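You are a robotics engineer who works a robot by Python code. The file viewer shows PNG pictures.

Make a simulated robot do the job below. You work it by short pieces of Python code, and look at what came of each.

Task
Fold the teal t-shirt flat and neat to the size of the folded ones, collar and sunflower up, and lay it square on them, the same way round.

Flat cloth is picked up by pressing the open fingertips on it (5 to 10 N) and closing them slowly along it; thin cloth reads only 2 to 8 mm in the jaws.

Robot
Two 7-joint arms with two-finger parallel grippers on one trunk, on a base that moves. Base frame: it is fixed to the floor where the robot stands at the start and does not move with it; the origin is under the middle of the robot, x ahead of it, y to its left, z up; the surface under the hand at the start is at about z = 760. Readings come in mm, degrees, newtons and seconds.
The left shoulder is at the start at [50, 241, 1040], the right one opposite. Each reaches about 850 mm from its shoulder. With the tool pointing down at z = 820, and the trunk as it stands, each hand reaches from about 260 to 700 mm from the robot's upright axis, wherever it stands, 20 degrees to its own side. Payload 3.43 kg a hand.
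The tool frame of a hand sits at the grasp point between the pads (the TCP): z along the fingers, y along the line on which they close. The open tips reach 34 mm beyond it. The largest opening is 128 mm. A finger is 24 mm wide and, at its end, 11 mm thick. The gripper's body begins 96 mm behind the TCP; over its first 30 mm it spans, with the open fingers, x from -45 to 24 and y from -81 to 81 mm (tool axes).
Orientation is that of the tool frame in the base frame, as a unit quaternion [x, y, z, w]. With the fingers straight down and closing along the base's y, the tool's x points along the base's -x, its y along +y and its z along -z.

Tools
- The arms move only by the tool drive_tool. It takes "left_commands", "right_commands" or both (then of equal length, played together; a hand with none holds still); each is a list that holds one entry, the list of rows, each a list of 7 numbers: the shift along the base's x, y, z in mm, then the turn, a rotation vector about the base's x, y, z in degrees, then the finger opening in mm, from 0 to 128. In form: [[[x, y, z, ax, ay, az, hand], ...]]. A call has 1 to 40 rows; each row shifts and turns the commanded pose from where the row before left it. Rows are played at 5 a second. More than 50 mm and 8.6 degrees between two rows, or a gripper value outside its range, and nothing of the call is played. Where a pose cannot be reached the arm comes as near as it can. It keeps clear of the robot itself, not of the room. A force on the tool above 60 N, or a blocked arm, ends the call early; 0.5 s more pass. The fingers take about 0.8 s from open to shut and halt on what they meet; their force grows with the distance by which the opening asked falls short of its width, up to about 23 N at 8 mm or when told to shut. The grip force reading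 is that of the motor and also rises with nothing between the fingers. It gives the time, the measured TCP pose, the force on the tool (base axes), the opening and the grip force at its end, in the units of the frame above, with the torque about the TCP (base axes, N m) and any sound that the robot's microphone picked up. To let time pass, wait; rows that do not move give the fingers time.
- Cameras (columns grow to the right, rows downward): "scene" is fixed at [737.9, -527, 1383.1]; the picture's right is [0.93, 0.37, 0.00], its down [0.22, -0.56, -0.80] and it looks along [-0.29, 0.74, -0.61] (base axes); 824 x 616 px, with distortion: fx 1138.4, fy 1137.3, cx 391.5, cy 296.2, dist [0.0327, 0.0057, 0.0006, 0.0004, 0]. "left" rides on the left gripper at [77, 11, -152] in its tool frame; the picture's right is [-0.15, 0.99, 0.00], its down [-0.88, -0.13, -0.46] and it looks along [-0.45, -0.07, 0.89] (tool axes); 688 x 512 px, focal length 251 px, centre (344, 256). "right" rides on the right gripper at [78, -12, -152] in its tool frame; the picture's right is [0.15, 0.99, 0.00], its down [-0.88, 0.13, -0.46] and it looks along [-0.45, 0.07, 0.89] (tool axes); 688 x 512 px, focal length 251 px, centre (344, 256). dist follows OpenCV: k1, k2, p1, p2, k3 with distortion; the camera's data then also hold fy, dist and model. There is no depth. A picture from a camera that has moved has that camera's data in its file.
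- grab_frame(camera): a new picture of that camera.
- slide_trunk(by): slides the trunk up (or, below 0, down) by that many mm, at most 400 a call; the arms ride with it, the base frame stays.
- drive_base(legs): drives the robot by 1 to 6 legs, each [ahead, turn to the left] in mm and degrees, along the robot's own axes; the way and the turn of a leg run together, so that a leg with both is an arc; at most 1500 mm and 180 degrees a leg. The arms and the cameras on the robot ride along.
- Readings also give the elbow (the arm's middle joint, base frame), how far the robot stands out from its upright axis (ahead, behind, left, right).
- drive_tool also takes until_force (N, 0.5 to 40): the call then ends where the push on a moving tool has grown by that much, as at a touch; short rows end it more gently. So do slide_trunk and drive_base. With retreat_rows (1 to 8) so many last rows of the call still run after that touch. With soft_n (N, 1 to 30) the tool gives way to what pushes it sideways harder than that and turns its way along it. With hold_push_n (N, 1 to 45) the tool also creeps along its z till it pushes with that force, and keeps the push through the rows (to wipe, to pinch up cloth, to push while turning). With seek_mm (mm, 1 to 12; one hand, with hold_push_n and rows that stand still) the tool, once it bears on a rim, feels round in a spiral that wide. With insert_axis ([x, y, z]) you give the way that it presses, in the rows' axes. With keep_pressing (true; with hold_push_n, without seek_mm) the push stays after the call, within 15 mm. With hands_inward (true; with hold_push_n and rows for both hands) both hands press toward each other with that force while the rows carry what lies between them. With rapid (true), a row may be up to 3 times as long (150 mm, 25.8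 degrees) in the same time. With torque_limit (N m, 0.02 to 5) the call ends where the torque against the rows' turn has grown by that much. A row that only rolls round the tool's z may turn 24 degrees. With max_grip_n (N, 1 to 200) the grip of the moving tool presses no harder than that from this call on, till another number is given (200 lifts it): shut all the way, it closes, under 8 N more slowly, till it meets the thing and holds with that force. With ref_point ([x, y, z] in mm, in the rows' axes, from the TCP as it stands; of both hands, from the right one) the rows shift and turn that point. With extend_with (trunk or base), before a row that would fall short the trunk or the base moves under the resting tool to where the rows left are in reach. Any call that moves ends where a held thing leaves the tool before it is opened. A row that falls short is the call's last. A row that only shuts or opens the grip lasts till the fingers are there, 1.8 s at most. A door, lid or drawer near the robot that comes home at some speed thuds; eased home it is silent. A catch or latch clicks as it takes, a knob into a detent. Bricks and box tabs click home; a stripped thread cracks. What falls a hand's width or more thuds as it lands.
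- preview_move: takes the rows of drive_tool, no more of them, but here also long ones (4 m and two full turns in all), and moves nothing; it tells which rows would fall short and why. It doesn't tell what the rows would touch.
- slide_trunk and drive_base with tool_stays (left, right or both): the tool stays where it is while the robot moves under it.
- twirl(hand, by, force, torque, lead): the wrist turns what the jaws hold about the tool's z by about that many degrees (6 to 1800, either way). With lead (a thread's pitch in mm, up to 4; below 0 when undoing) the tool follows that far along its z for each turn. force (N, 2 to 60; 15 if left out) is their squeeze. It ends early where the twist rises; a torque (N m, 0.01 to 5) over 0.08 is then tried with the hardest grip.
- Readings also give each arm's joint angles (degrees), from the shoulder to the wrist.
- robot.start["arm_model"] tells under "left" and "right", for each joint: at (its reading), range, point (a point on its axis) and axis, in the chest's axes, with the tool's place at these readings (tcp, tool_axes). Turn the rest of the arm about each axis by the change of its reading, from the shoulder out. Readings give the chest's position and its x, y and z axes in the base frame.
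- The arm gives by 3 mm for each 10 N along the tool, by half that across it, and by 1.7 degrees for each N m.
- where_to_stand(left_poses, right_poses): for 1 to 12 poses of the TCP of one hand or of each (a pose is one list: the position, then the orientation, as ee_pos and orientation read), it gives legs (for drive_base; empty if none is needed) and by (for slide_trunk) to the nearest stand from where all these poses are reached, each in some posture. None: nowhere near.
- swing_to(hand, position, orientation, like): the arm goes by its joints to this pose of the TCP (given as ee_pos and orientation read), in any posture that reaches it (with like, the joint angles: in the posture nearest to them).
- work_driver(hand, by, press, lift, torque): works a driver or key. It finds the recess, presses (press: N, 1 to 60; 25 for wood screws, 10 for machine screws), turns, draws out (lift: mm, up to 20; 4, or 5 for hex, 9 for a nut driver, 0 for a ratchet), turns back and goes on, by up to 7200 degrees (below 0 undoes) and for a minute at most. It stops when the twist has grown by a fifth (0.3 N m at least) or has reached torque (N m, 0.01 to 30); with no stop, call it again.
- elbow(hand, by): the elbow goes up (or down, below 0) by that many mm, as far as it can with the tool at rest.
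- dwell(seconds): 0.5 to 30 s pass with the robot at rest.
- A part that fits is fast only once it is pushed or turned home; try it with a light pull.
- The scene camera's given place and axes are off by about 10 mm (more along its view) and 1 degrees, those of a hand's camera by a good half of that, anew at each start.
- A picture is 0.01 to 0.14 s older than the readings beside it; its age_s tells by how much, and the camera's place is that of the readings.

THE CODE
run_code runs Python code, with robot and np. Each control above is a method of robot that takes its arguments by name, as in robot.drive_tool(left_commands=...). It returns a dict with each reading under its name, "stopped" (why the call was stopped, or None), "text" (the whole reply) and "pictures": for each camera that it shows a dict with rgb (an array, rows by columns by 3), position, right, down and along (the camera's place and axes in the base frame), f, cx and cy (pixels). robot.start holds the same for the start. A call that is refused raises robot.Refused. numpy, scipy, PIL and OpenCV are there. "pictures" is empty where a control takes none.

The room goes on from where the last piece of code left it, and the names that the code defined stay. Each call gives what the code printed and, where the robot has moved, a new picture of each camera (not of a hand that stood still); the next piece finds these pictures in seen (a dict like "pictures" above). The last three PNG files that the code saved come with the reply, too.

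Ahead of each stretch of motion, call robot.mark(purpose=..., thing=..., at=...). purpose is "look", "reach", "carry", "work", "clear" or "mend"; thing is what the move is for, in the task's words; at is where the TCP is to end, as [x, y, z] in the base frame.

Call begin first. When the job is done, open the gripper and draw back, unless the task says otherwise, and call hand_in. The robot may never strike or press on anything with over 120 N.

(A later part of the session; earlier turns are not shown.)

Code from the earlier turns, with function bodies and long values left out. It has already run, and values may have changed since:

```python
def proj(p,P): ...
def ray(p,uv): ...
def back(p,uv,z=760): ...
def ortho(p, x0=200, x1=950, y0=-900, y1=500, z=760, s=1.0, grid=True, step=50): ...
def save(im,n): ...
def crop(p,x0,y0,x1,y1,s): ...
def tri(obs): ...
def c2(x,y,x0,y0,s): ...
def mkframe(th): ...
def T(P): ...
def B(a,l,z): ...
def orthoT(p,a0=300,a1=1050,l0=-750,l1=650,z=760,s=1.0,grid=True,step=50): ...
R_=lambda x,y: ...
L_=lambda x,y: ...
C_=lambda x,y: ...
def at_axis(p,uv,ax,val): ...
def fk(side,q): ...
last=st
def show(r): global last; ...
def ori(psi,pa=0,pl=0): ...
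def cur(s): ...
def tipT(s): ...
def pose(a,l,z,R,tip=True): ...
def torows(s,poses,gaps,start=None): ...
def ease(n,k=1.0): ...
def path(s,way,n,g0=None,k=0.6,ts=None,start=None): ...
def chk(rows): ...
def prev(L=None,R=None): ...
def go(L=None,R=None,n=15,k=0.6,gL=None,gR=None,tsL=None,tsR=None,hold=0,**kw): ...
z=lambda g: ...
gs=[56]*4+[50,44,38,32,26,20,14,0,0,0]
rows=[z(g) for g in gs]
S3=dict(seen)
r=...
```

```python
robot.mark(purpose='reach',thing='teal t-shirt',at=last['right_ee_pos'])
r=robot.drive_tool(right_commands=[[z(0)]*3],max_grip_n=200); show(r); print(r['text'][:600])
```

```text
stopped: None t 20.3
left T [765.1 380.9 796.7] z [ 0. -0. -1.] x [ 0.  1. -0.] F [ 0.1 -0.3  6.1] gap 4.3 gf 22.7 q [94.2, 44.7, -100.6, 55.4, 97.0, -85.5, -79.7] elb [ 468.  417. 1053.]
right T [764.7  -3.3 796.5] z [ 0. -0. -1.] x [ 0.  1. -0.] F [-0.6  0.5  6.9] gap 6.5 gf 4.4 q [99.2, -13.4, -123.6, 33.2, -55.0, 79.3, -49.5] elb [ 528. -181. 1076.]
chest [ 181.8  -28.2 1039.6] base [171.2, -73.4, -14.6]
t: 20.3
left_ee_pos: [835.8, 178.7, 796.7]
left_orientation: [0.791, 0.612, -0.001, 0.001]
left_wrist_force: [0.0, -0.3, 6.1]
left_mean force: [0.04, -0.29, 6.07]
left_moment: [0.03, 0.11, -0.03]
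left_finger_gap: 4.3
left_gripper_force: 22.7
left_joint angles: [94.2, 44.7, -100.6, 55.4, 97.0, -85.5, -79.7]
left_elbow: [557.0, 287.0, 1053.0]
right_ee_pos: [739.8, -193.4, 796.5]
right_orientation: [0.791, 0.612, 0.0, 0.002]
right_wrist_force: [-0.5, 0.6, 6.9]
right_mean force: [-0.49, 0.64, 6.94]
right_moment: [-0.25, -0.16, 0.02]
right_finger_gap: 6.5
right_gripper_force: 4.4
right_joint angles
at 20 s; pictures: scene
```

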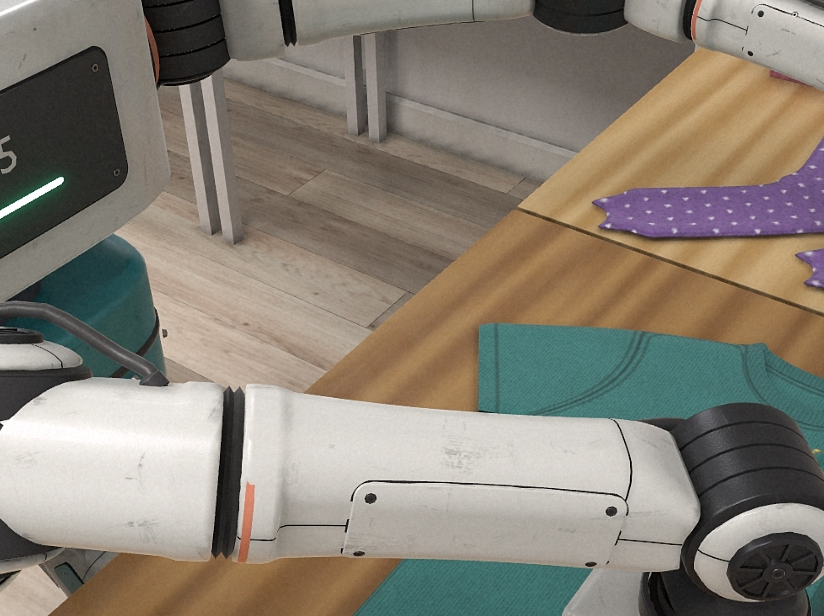

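```python
robot.mark(purpose='work',thing='teal t-shirt',at=B(510,215,800).tolist())
r=go(L=[(767,381,790,ori(90,1),0)],R=[(767,-4,790,ori(90,1),0)],n=5,k=1.0)
```

```text
left max step (np.float64(8.4), np.float64(0.3))
right max step (np.float64(8.5), np.float64(0.3))
stopped: None t 21.9
left T [765.9 381.8 819.5] z [ 0.01  0.01 -1.  ] x [-0.    1.    0.01] F [ 0.5 -1.4 -2.3] gap 4.3 gf 23.2 q [96.6, 45.3, -100.1, 56.8, 96.3, -87.4, -78.8] elb [ 465.  419. 1063.]
right T [766.1  -3.7 819.4] z [ 0.01  0.   -1.  ] x [-0.01  1.    0.  ] F [-1.4  2.2 -0.7] gap 5.4 gf 2.2 q [100.7, -12.1, -119.0, 34.2, -58.3, 81.7, -49.2] elb [ 528. -188. 1086.]
chest [ 182.6  -27.9 1040.1] base [171.2, -73.4, -14.6]
at 22 s; pictures: scene, right, left
```

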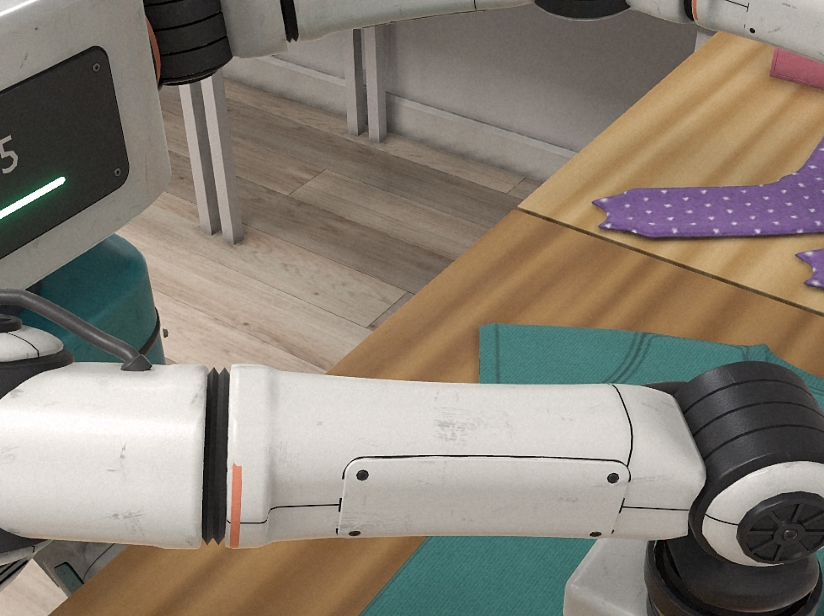

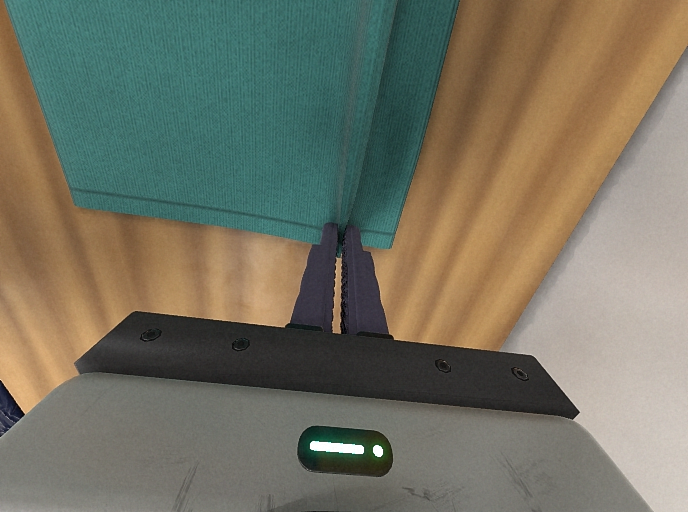

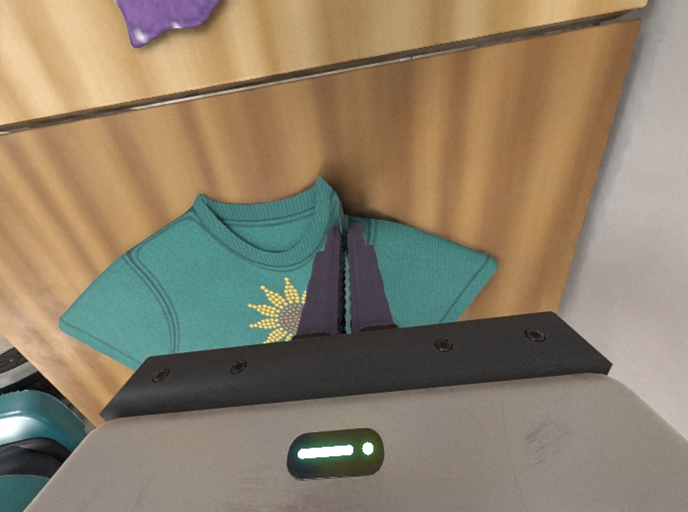

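```python
robot.mark(purpose='mend',thing='teal t-shirt',at=B(764.5,-3.5,796).tolist())
ps,gg=path('right',[(764.5,-3.5,761.5,ori(90),0)],4,k=1.0)
rows=torows('right',ps,gg)+[z(0),z(13),z(0),z(0)]
r=robot.drive_tool(right_commands=[rows]); show(r)
```

```text
stopped: None t 28.6
left T [765.8 381.7 819.4] z [ 0.01  0.01 -1.  ] x [0.   1.   0.01] F [ 0.6 -1.8 -2.4] gap 4.3 gf 22.9 q [96.6, 45.3, -100.1, 56.9, 96.3, -87.4, -78.8] elb [ 465.  419. 1063.]
right T [765.   -3.8 797.2] z [ 0.01  0.   -1.  ] x [0. 1. 0.] F [-1.9  1.3  3.8] gap 5.0 gf 4.9 q [98.9, -11.7, -119.7, 35.7, -59.3, 79.1, -47.8] elb [ 530. -190. 1077.]
chest [ 182.3  -27.8 1040.1] base [171.2, -73.4, -14.6]
at 29 s; pictures: scene, right
```

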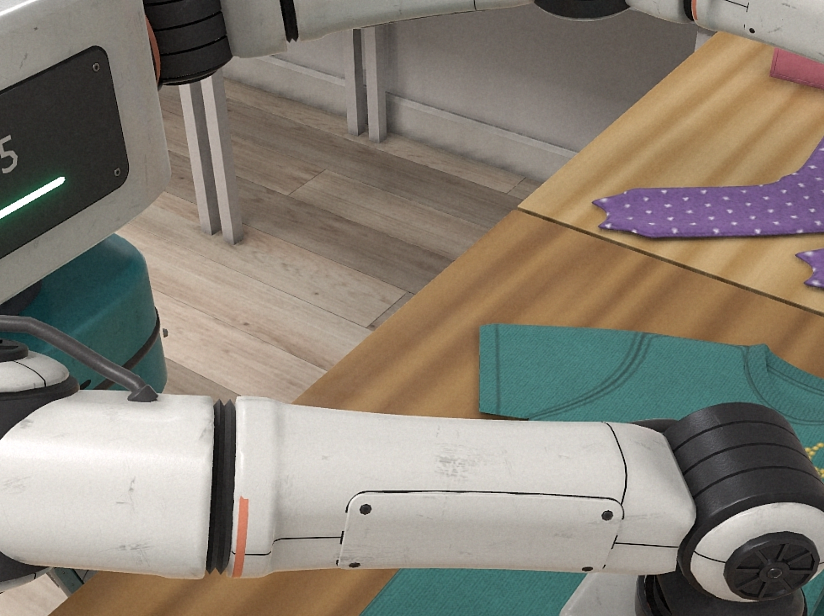

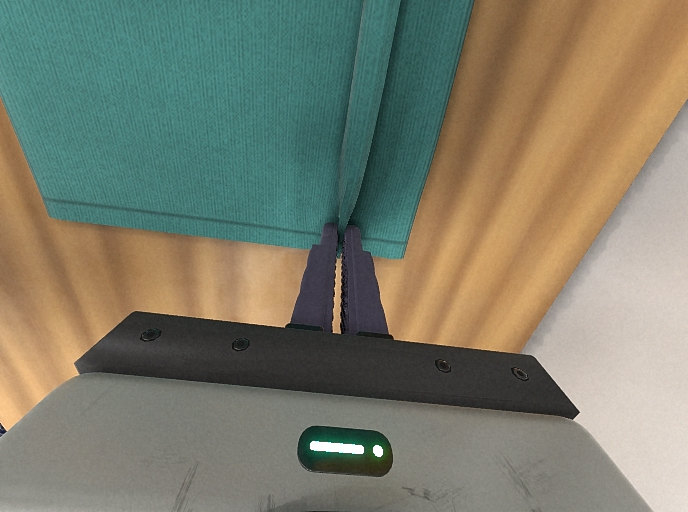

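```python
print(r['text'])
g=robot.grab_frame(camera='right'); print(g['text'])
p=g['pictures']['right']
save(crop(p,300,190,385,290,10),'a.png')
```

```text
t: 28.6
left_ee_pos: [836.7, 179.3, 819.4]
left_orientation: [0.791, 0.612, 0.006, 0.003]
left_wrist_force: [0.1, -1.9, -2.4]
left_mean force: [0.01, -1.91, -2.31]
left_moment: [0.23, 0.1, -0.2]
left_finger_gap: 4.3
left_gripper_force: 22.9
left_joint angles: [96.6, 45.3, -100.1, 56.9, 96.3, -87.4, -78.8]
left_elbow: [555.0, 290.0, 1063.0]
right_ee_pos: [740.0, -193.9, 797.2]
right_orientation: [0.791, 0.612, 0.005, 0.004]
right_wrist_force: [-1.5, 1.7, 3.8]
right_mean force: [-1.55, 1.68, 3.94]
right_moment: [-0.15, -0.27, 0.19]
right_finger_gap: 5.0
right_gripper_force: 4.9
right_joint angles: [98.9, -11.7, -119.7, 35.7, -59.3, 79.1, -47.8]
right_elbow: [466.0, -316.0, 1077.0]
right joints allow a turn about the tool's z of: [220.0, -120.0]
trunk travel left (down, up): [-211.0, 190.0]
robot x, y, heading: [171.2, -73.4, -14.6]
stands out: [650.0, 280.0, 510.0, 300.0]
chest position: [169.7, -72.3, 1040.1]
chest axes: [[0.9677, -0.2519, 0.0003], [0.2519, 0.9677, 0.0], [-0.0003, 0.0001, 1.0]]
taken
at 29 s; pictures: a.png
```

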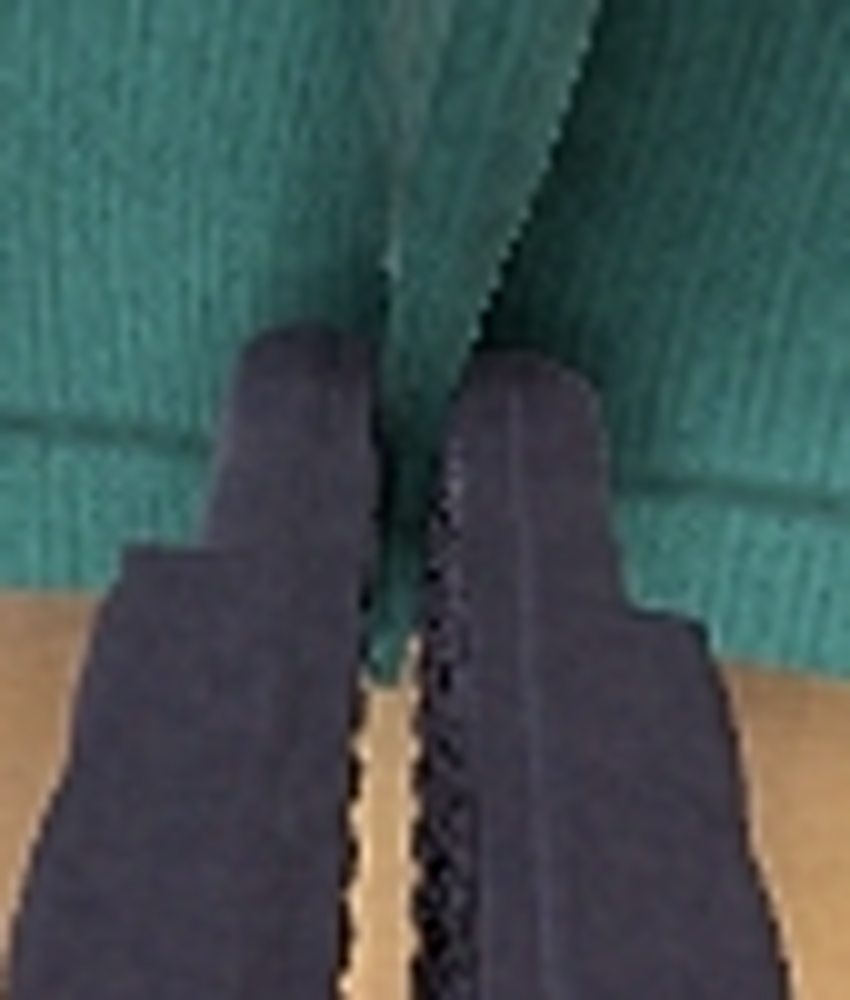

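```python
r=robot.drive_tool(right_commands=[[z(0)]*2],max_grip_n=22); print(r['t'],r['right_finger_gap'],r['right_gripper_force'])
if r['right_gripper_force']<10:
    r=robot.drive_tool(right_commands=[[z(9),z(0)]]); print(r['t'],r['right_finger_gap'],r['right_gripper_force'])
show(r)
```

```text
29.1 5.0 5.4
30.1 4.0 23.1
stopped: None t 30.1
left T [765.8 381.7 819.4] z [ 0.01  0.01 -1.  ] x [0.   1.   0.01] F [ 0.5 -1.8 -2.3] gap 4.3 gf 22.8 q [96.6, 45.3, -100.1, 56.9, 96.3, -87.4, -78.8] elb [ 465.  419. 1063.]
right T [764.9  -3.2 797.2] z [ 0.01 -0.   -1.  ] x [ 0.  1. -0.] F [-1.6  1.3  3.7] gap 4.0 gf 23.1 q [98.7, -12.0, -119.7, 35.0, -59.3, 79.4, -47.9] elb [ 529. -188. 1076.]
chest [ 182.3  -27.8 1040.1] base [171.2, -73.4, -14.6]
at 30 s; pictures: scene
```

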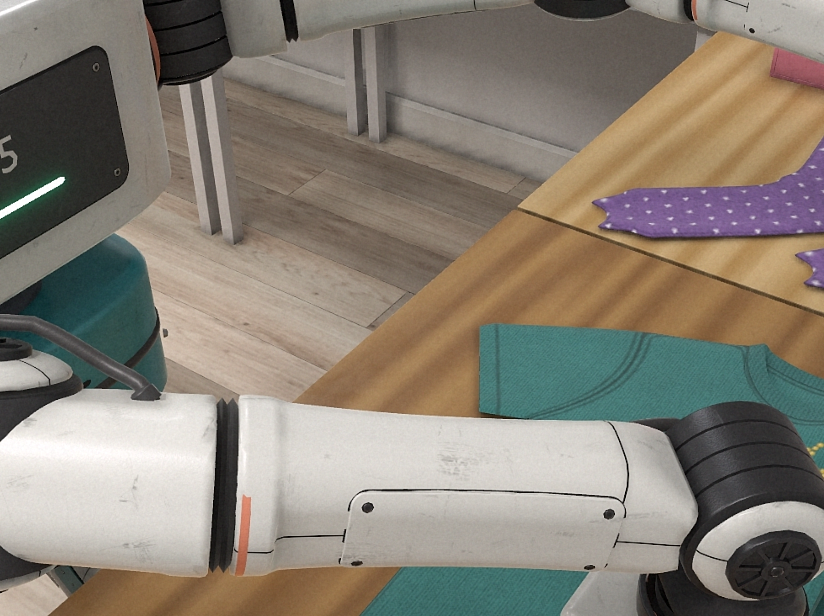

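```python
robot.mark(purpose='work',thing='teal t-shirt',at=B(505,194,800).tolist())
W=388
way=[(785,185,860,6),(820,130,1000,20),(850,25,1108,30)]
r=go(L=[(a,l+W/2,zz,ori(90,p),0) for a,l,zz,p in way],R=[(a,l-W/2,zz,ori(90,p),0) for a,l,zz,p in way],n=22,k=0.8,tsL=[0,.25,.62,1],tsR=[0,.25,.62,1],max_grip_n=200)
```

```text
left max step (np.float64(29.1), np.float64(2.5))
right max step (np.float64(28.0), np.float64(2.5))
stopped: None t 35.1
left T [ 833.5  219.2 1137.5] z [ 0.5  -0.   -0.87] x [-0.01  1.   -0.01] F [-0.4  0.5  0. ] gap 4.0 gf 23.0 q [122.7, 25.7, -91.6, 50.6, 92.2, -91.2, -64.5] elb [ 476.  329. 1195.]
right T [ 832.4 -169.4 1135.9] z [ 0.5   0.   -0.87] x [-0.  1.  0.] F [-1.6  2.7  0.2] gap 4.0 gf 22.6 q [131.5, 10.6, -115.2, 46.1, -65.4, 81.8, -59.0] elb [ 469. -309. 1238.]
chest [ 182.6  -27.8 1040.1] base [171.2, -73.3, -14.6]
at 35 s; pictures: scene, right, left
```

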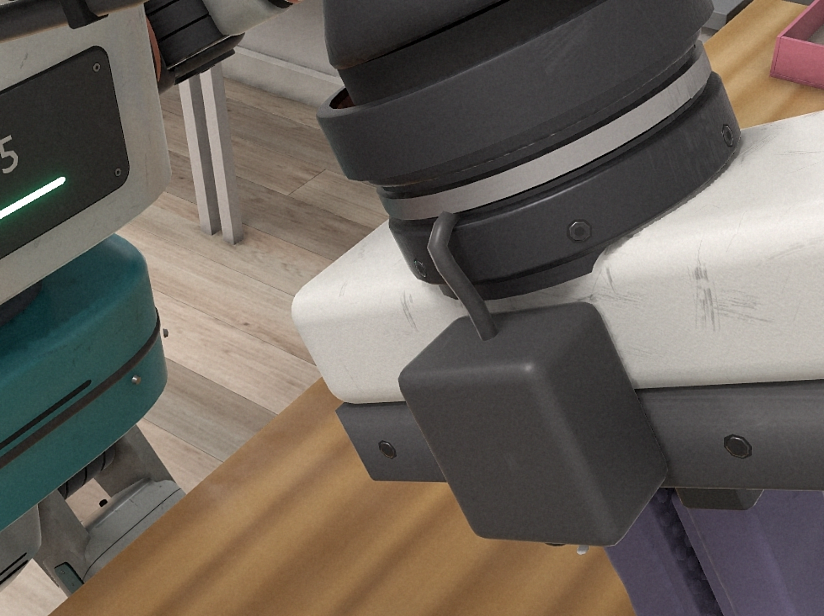

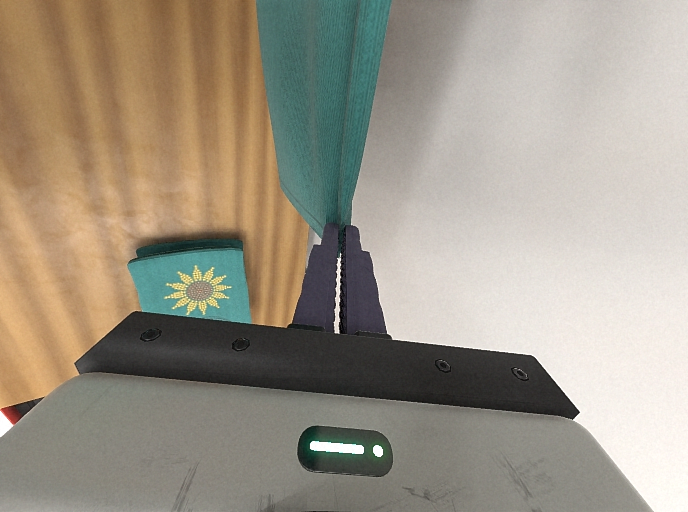

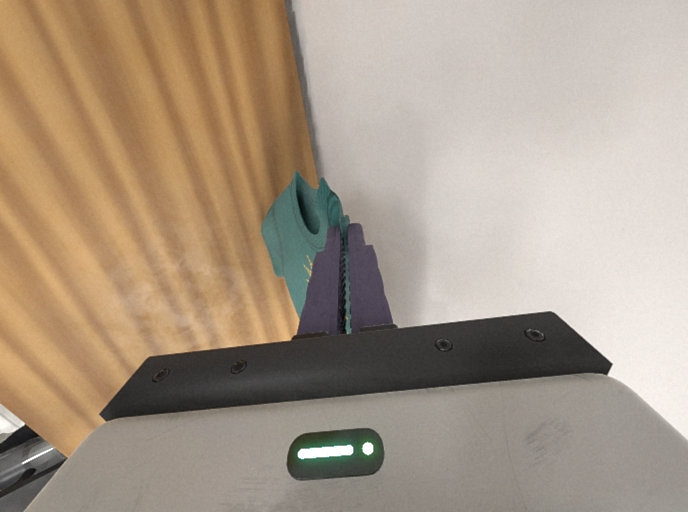

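```python
S4=dict(seen)
way=[(845,22,1080,29),(755,12,998,26),(610,3,868,17),(540,0,798,10),(506,0,771,6)]
r=go(L=[(a,l+W/2,zz,ori(90,p),0) for a,l,zz,p in way],R=[(a,l-W/2,zz,ori(90,p),0) for a,l,zz,p in way],n=30,k=0.6)
print(tipT('left'),tipT('right'))
```

```text
left max step (np.float64(21.3), np.float64(1.4))
right max step (np.float64(21.2), np.float64(1.4))
stopped: None t 42.1
left T [502.7 193.5 805.1] z [ 0.1  -0.   -0.99] x [ 0.  1. -0.] F [-0.  -1.   2.1] gap 4.0 gf 22.4 q [103.9, 62.8, -104.8, 140.2, 86.3, -82.2, -12.8] elb [ 390.  480. 1072.]
right T [ 503.3 -193.8  804.8] z [ 0.1  -0.   -0.99] x [-0.  1. -0.] F [-1.1  1.9  0.5] gap 3.6 gf 23.0 q [126.0, 40.5, -127.5, 137.4, -86.0, 62.6, -2.0] elb [ 438. -459. 1174.]
chest [ 182.6  -27.9 1039. ] base [171.3, -73.3, -14.6]
[506.2172134  193.39897548 771.28527295] [ 506.76177911 -193.90938239  770.97541661]
at 42 s; pictures: scene, right, left
```

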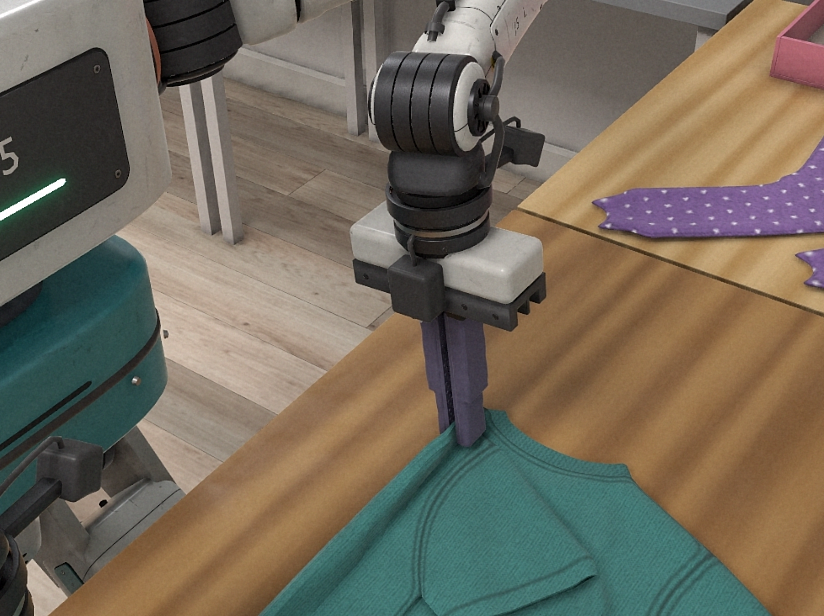

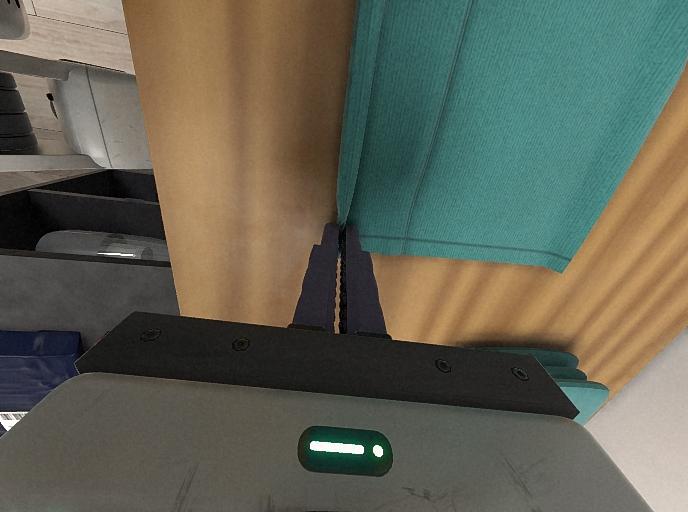

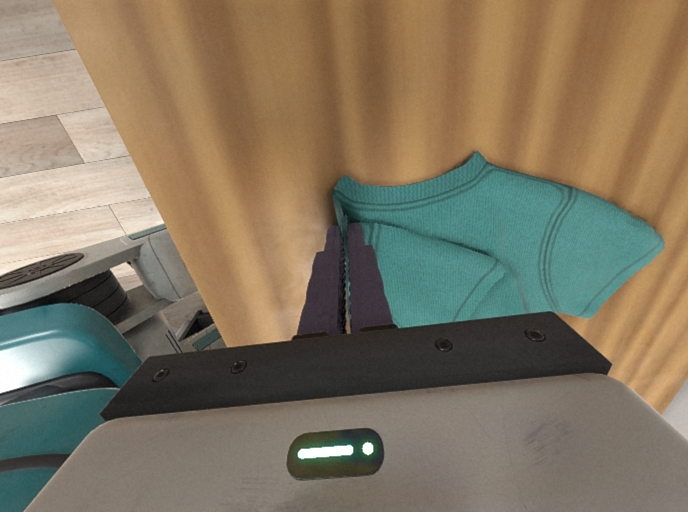

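```python
robot.mark(purpose='clear',thing='teal t-shirt',at=B(490,194,850).tolist())
way=[(502,771,6,24),(494,772,4,48),(490,780,3,50),(492,825,2,50)]
r=go(L=[(a,194,zz,ori(90,p),g) for a,zz,p,g in way],R=[(a,-194,zz,ori(90,p),g) for a,zz,p,g in way],n=9,k=0.0,gL=10,gR=10,tsL=[0,.22,.5,.72,1],tsR=[0,.22,.5,.72,1])
robot.mark(purpose='reach',thing='teal t-shirt',at=B(815,110,796).tolist())
r=go(L=[(560,180,890,ori(90),48),(700,140,915,ori(90),48)],R=[(560,-194,890,ori(90),48),(680,-194,905,ori(90),48)],n=10,k=0.6)
S5=dict(r['pictures'])
save(orthoT(S5['left'],420,900,-250,300,z=764,s=2),'a.png')
save(orthoT(S5['right'],420,900,-250,300,z=764,s=2),'b.png')
```

```text
left max step (np.float64(23.5), np.float64(0.8))
right max step (np.float64(23.5), np.float64(0.8))
stopped: None t 44.4
left T [490.4 194.2 859. ] z [ 0.04  0.   -1.  ] x [0. 1. 0.] F [-1.  -0.8  0.2] gap 48.6 gf 0.1 q [109.9, 62.5, -98.1, 138.4, 100.9, -89.2, -14.7] elb [ 386.  478. 1093.]
right T [ 490.3 -193.5  859.1] z [ 0.04 -0.   -1.  ] x [ 0.  1. -0.] F [0.2 0.3 0.7] gap 49.0 gf 0.0 q [132.2, 43.2, -121.6, 135.8, -70.6, 69.4, -9.0] elb [ 414. -470. 1193.]
chest [ 182.8  -27.6 1040.5] base [171.2, -73.3, -14.6]
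left max step (np.float64(30.6), np.float64(0.7))
right max step (np.float64(26.5), np.float64(0.6))
stopped: None t 46.8
left T [700.3 139.9 948.4] z [-0.01  0.   -1.  ] x [-0.  1.  0.] F [-0.8 -0.9  0.3] gap 48.6 gf 0.2 q [111.1, 30.3, -96.4, 79.0, 107.5, -98.1, -40.7] elb [ 494.  352. 1138.]
right T [ 679.9 -194.7  938.8] z [-0.01 -0.   -1.  ] x [-0.  1. -0.] F [-1.3  1.  -0.6] gap 49.0 gf 0.1 q [124.4, 29.1, -116.7, 85.5, -59.6, 85.3, -42.5] elb [ 468. -405. 1191.]
chest [ 182.6  -27.9 1040.2] base [171.2, -73.4, -14.6]
Traceback (most recent call last):
  File "code23", line 8, in <module>
    save(orthoT(S5['left'],420,900,-250,300,z=764,s=2),'a.png')
                ~~^^^^^^^^
KeyError: 'left'
at 47 s; pictures: scene, right, left
```

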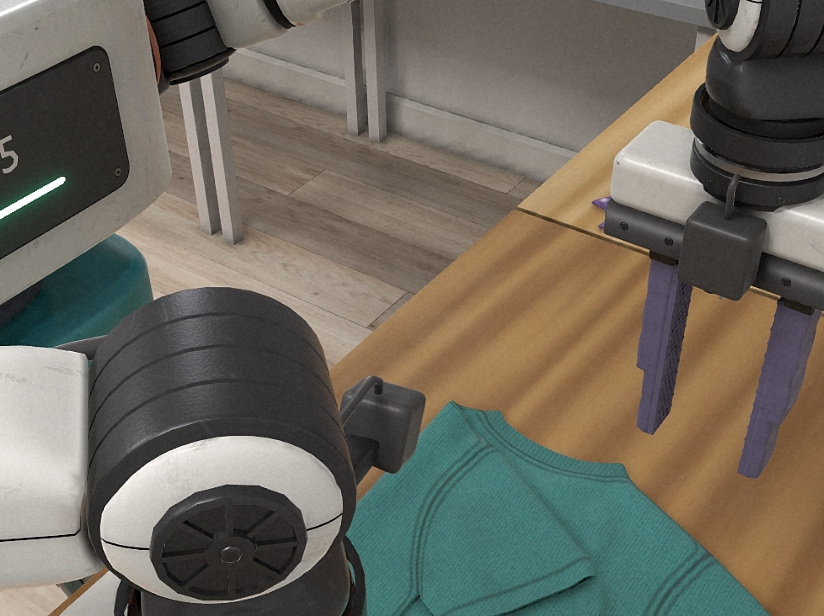

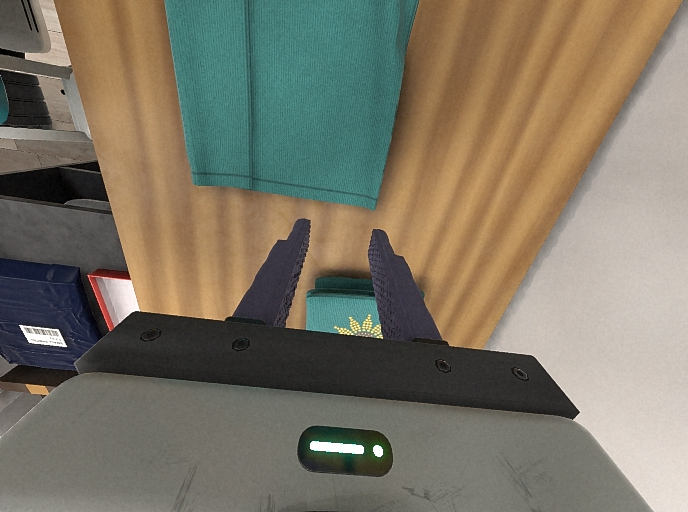

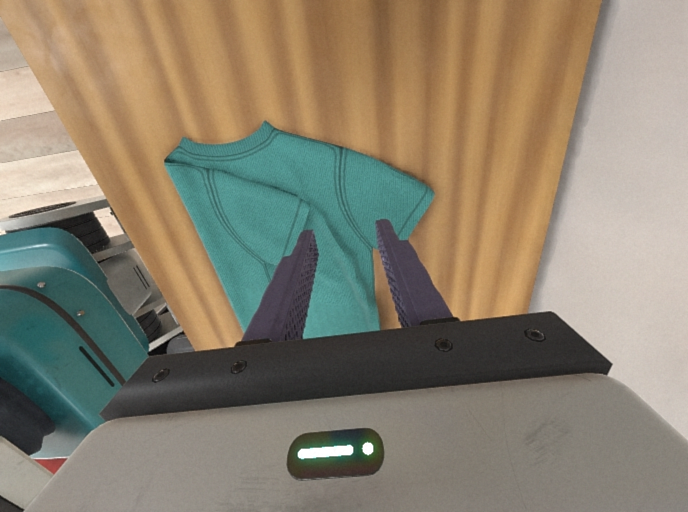

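```python
S5=dict(seen)
save(orthoT(S5['left'],420,900,-250,300,z=764,s=2),'a.png')
save(orthoT(S5['right'],420,900,-250,300,z=764,s=2),'b.png')
save(crop(S5['scene'],340,380,824,616,2.5),'c.png')
```

```text
at 47 s; pictures: a.png, b.png, c.png
```

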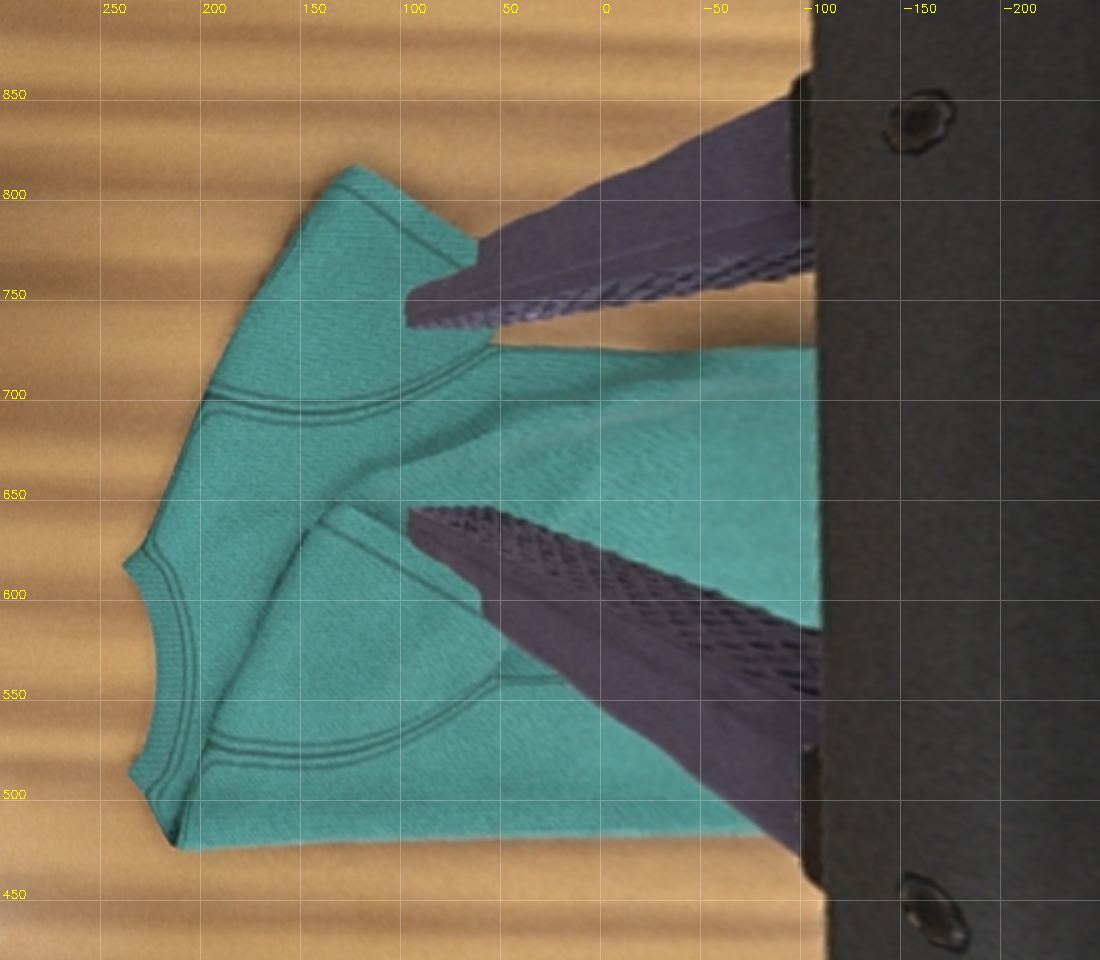

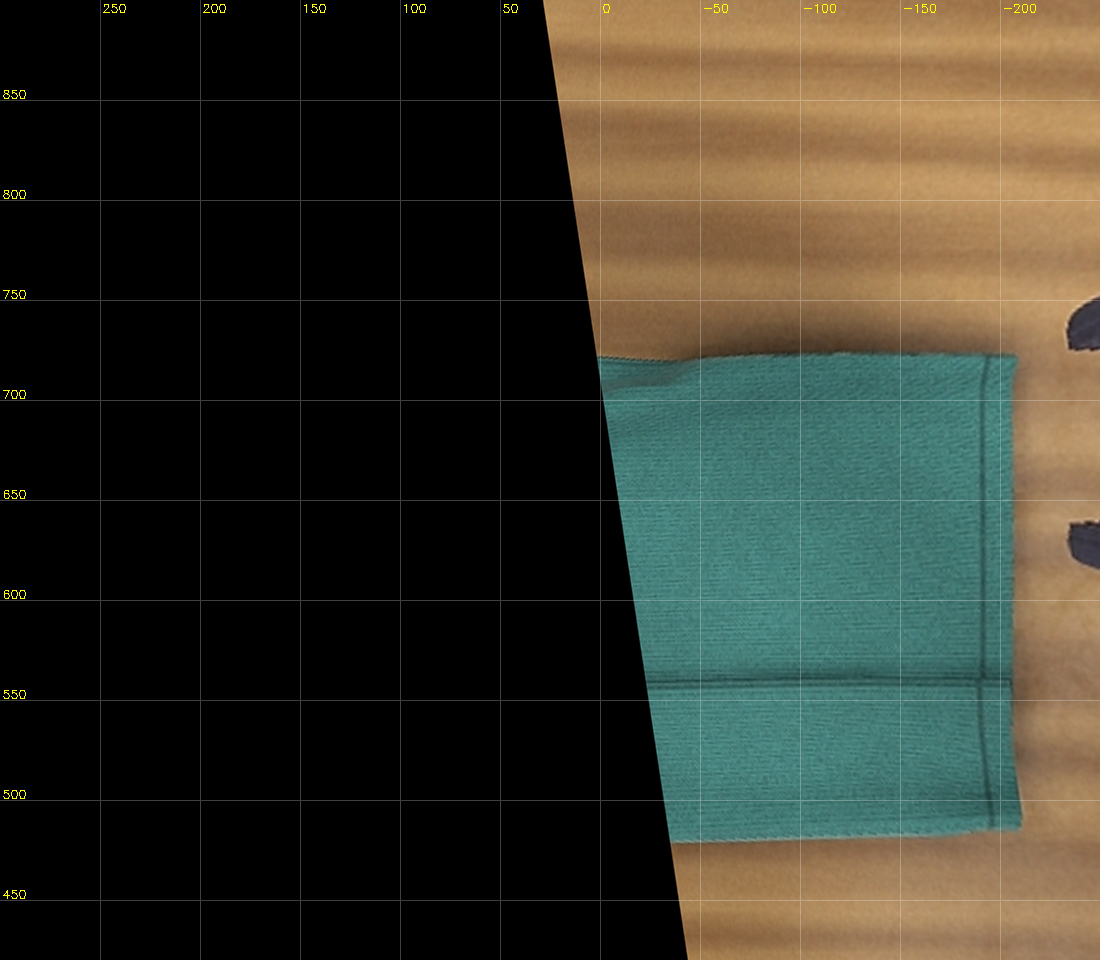

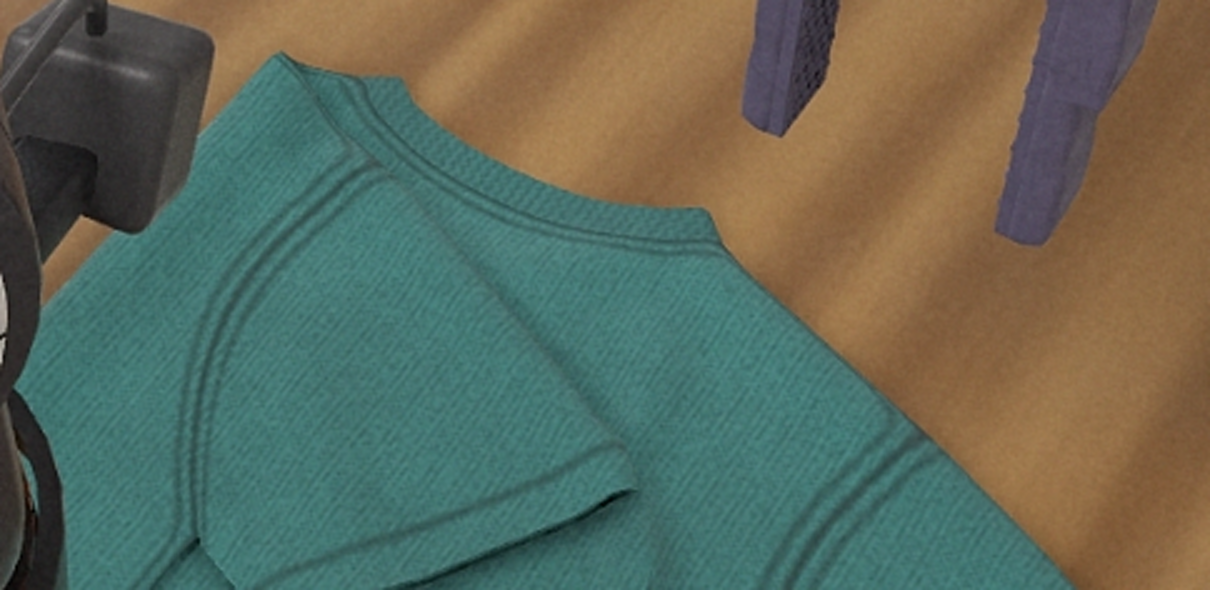

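```python
prev([(784,117,762,ori(90),38),(680,117,850,ori(90,5),0),(564,117,774,ori(90,18),0)],[(699,-192,762,ori(90),38),(675,-192,785,ori(90,5),0),(649,-192,772,ori(90,18),0)])
r=go(L=[(775,119,820,ori(90),39),(784,117,772,ori(90),39)],R=[(697,-192,815,ori(90),39),(700,-192,772,ori(90),39)],n=9,gL=48,gR=48)
```

```text
every row is in reach
left max step (np.float64(24.7), np.float64(0.1))
right max step (np.float64(20.0), np.float64(0.1))
stopped: None t 49.0
left T [783.3 117.3 806.3] z [ 0.01 -0.   -1.  ] x [-0.  1. -0.] F [-0.3 -0.9  0.4] gap 38.5 gf 0.1 q [95.1, 17.6, -100.4, 56.4, 98.8, -85.0, -51.6] elb [ 534.  287. 1063.]
right T [ 700.  -191.5  805.3] z [ 0.  0. -1.] x [0. 1. 0.] F [-0.9  0.1  1.3] gap 38.9 gf 0.1 q [111.2, 27.2, -122.0, 85.7, -68.3, 70.7, -40.6] elb [ 499. -396. 1133.]
chest [ 182.6  -27.9 1040.3] base [171.2, -73.4, -14.6]
at 49 s; pictures: scene, right, left
```

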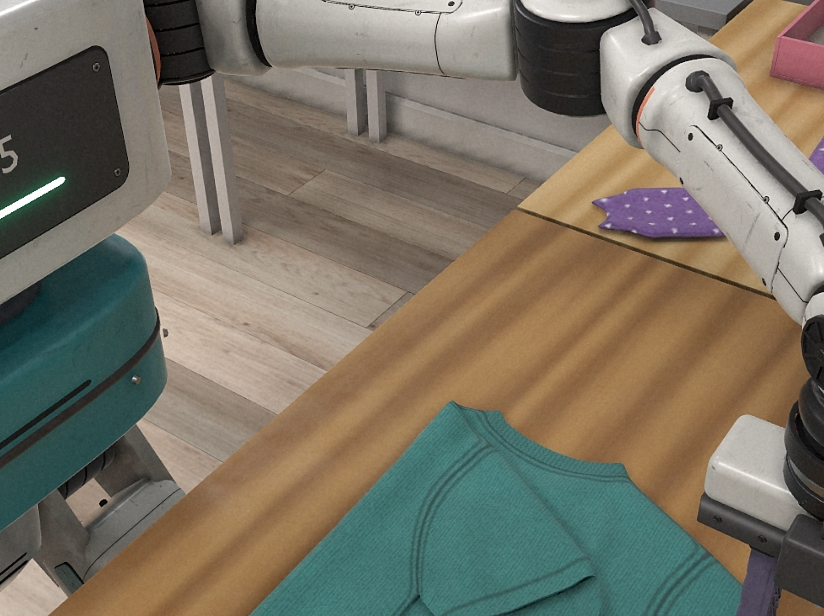

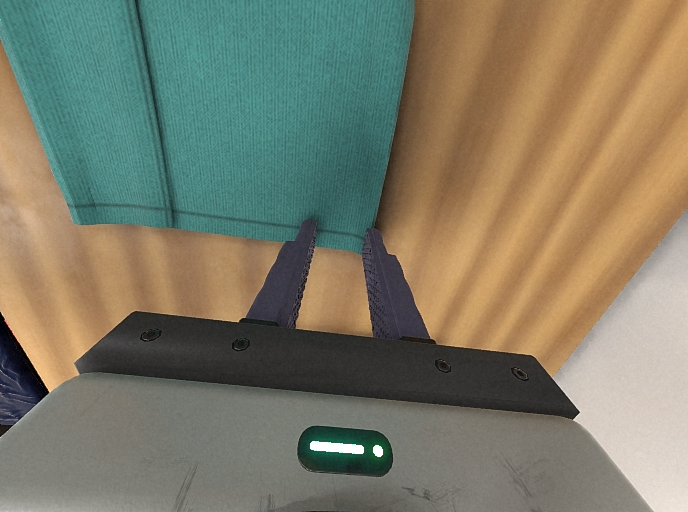

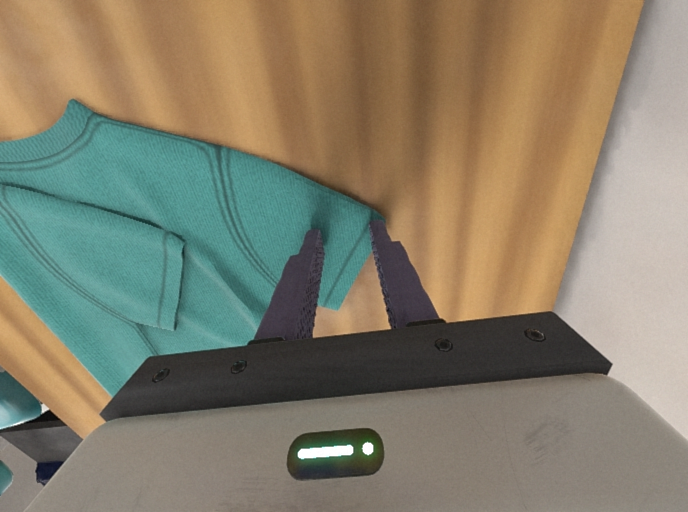

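```python
S6=dict(seen)
r=go(L=[(782,118,764,ori(90),39)],R=[(698,-192,764,ori(90),39)],n=2,k=0)
gs=[39]*4+[33,27,21,15,9,0]
rows=[z(g) for g in gs]
r=robot.drive_tool(left_commands=[rows],right_commands=[rows],hold_push_n=7); show(r); print(tipT('left'),tipT('right'))
```

```text
left max step (np.float64(4.2), np.float64(0.2))
right max step (np.float64(3.8), np.float64(0.1))
stopped: None t 49.8
left T [782.5 118.4 798.2] z [ 0.  0. -1.] x [0.01 1.   0.  ] F [-0.3 -1.3  0.4] gap 38.5 gf 0.1 q [94.3, 17.5, -100.6, 56.3, 98.3, -84.7, -52.2] elb [ 534.  287. 1059.]
right T [ 698.5 -192.2  798.8] z [-0.  0. -1.] x [0. 1. 0.] F [-0.4  0.5  1.7] gap 38.9 gf 0.1 q [110.7, 27.4, -122.3, 86.2, -68.9, 69.9, -40.2] elb [ 500. -398. 1130.]
chest [ 182.5  -27.8 1040.3] base [171.2, -73.4, -14.6]
stopped: None t 53.2
left T [782.7 117.9 796.7] z [ 0.01 -0.   -1.  ] x [ 0.  1. -0.] F [-1.  -1.6  8.4] gap 4.3 gf 13.9 q [93.9, 17.6, -100.2, 56.3, 97.9, -84.3, -52.0] elb [ 534.  287. 1057.]
right T [ 698.3 -191.4  796.6] z [ 0.01 -0.   -1.  ] x [ 0.  1. -0.] F [-0.9  0.5  7.2] gap 4.0 gf 13.5 q [110.4, 27.2, -122.3, 86.4, -69.6, 69.5, -39.7] elb [ 500. -397. 1129.]
chest [ 181.7  -28.  1040.3] base [171.3, -73.4, -14.6]
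[782.90154242 117.92645941 762.70088379] [ 698.64779485 -191.50162202  762.60135967]
at 53 s; pictures: scene, right, left
```

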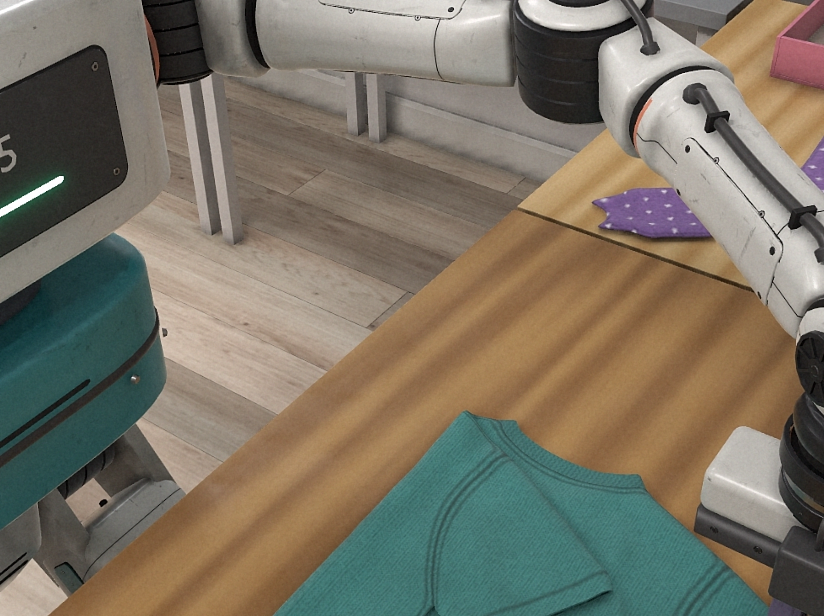

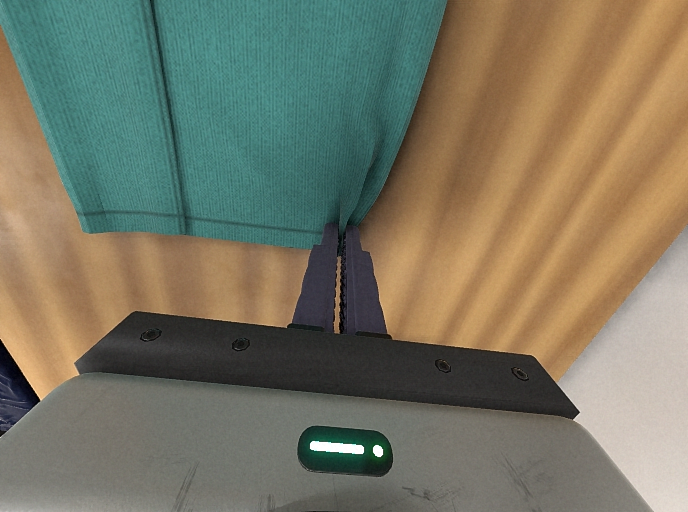

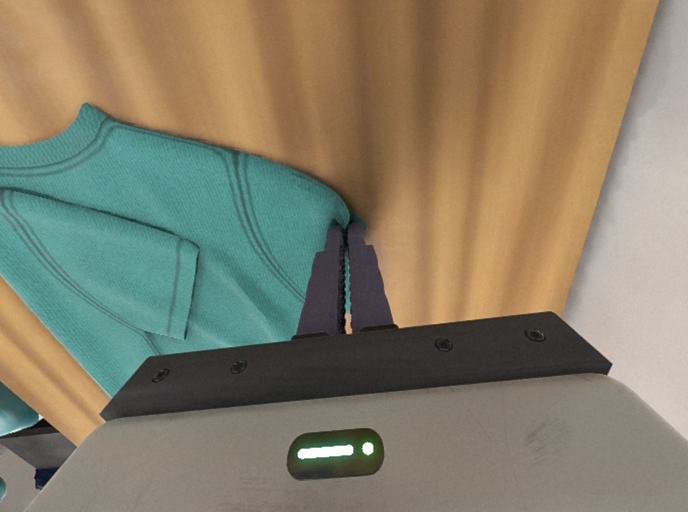

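```python
S7=dict(seen)
save(orthoT(S7['left'],450,850,-50,300,z=764,s=2.5),'a.png')
save(orthoT(S7['right'],450,850,-250,0,z=764,s=2.5),'b.png')
save(np.hstack([orthoT(S5['scene'],450,750,50,330,z=764,s=2.5),orthoT(S7['scene'],450,750,50,330,z=764,s=2.5)]),'c.png')
```

```text
at 53 s; pictures: a.png, b.png, c.png
```

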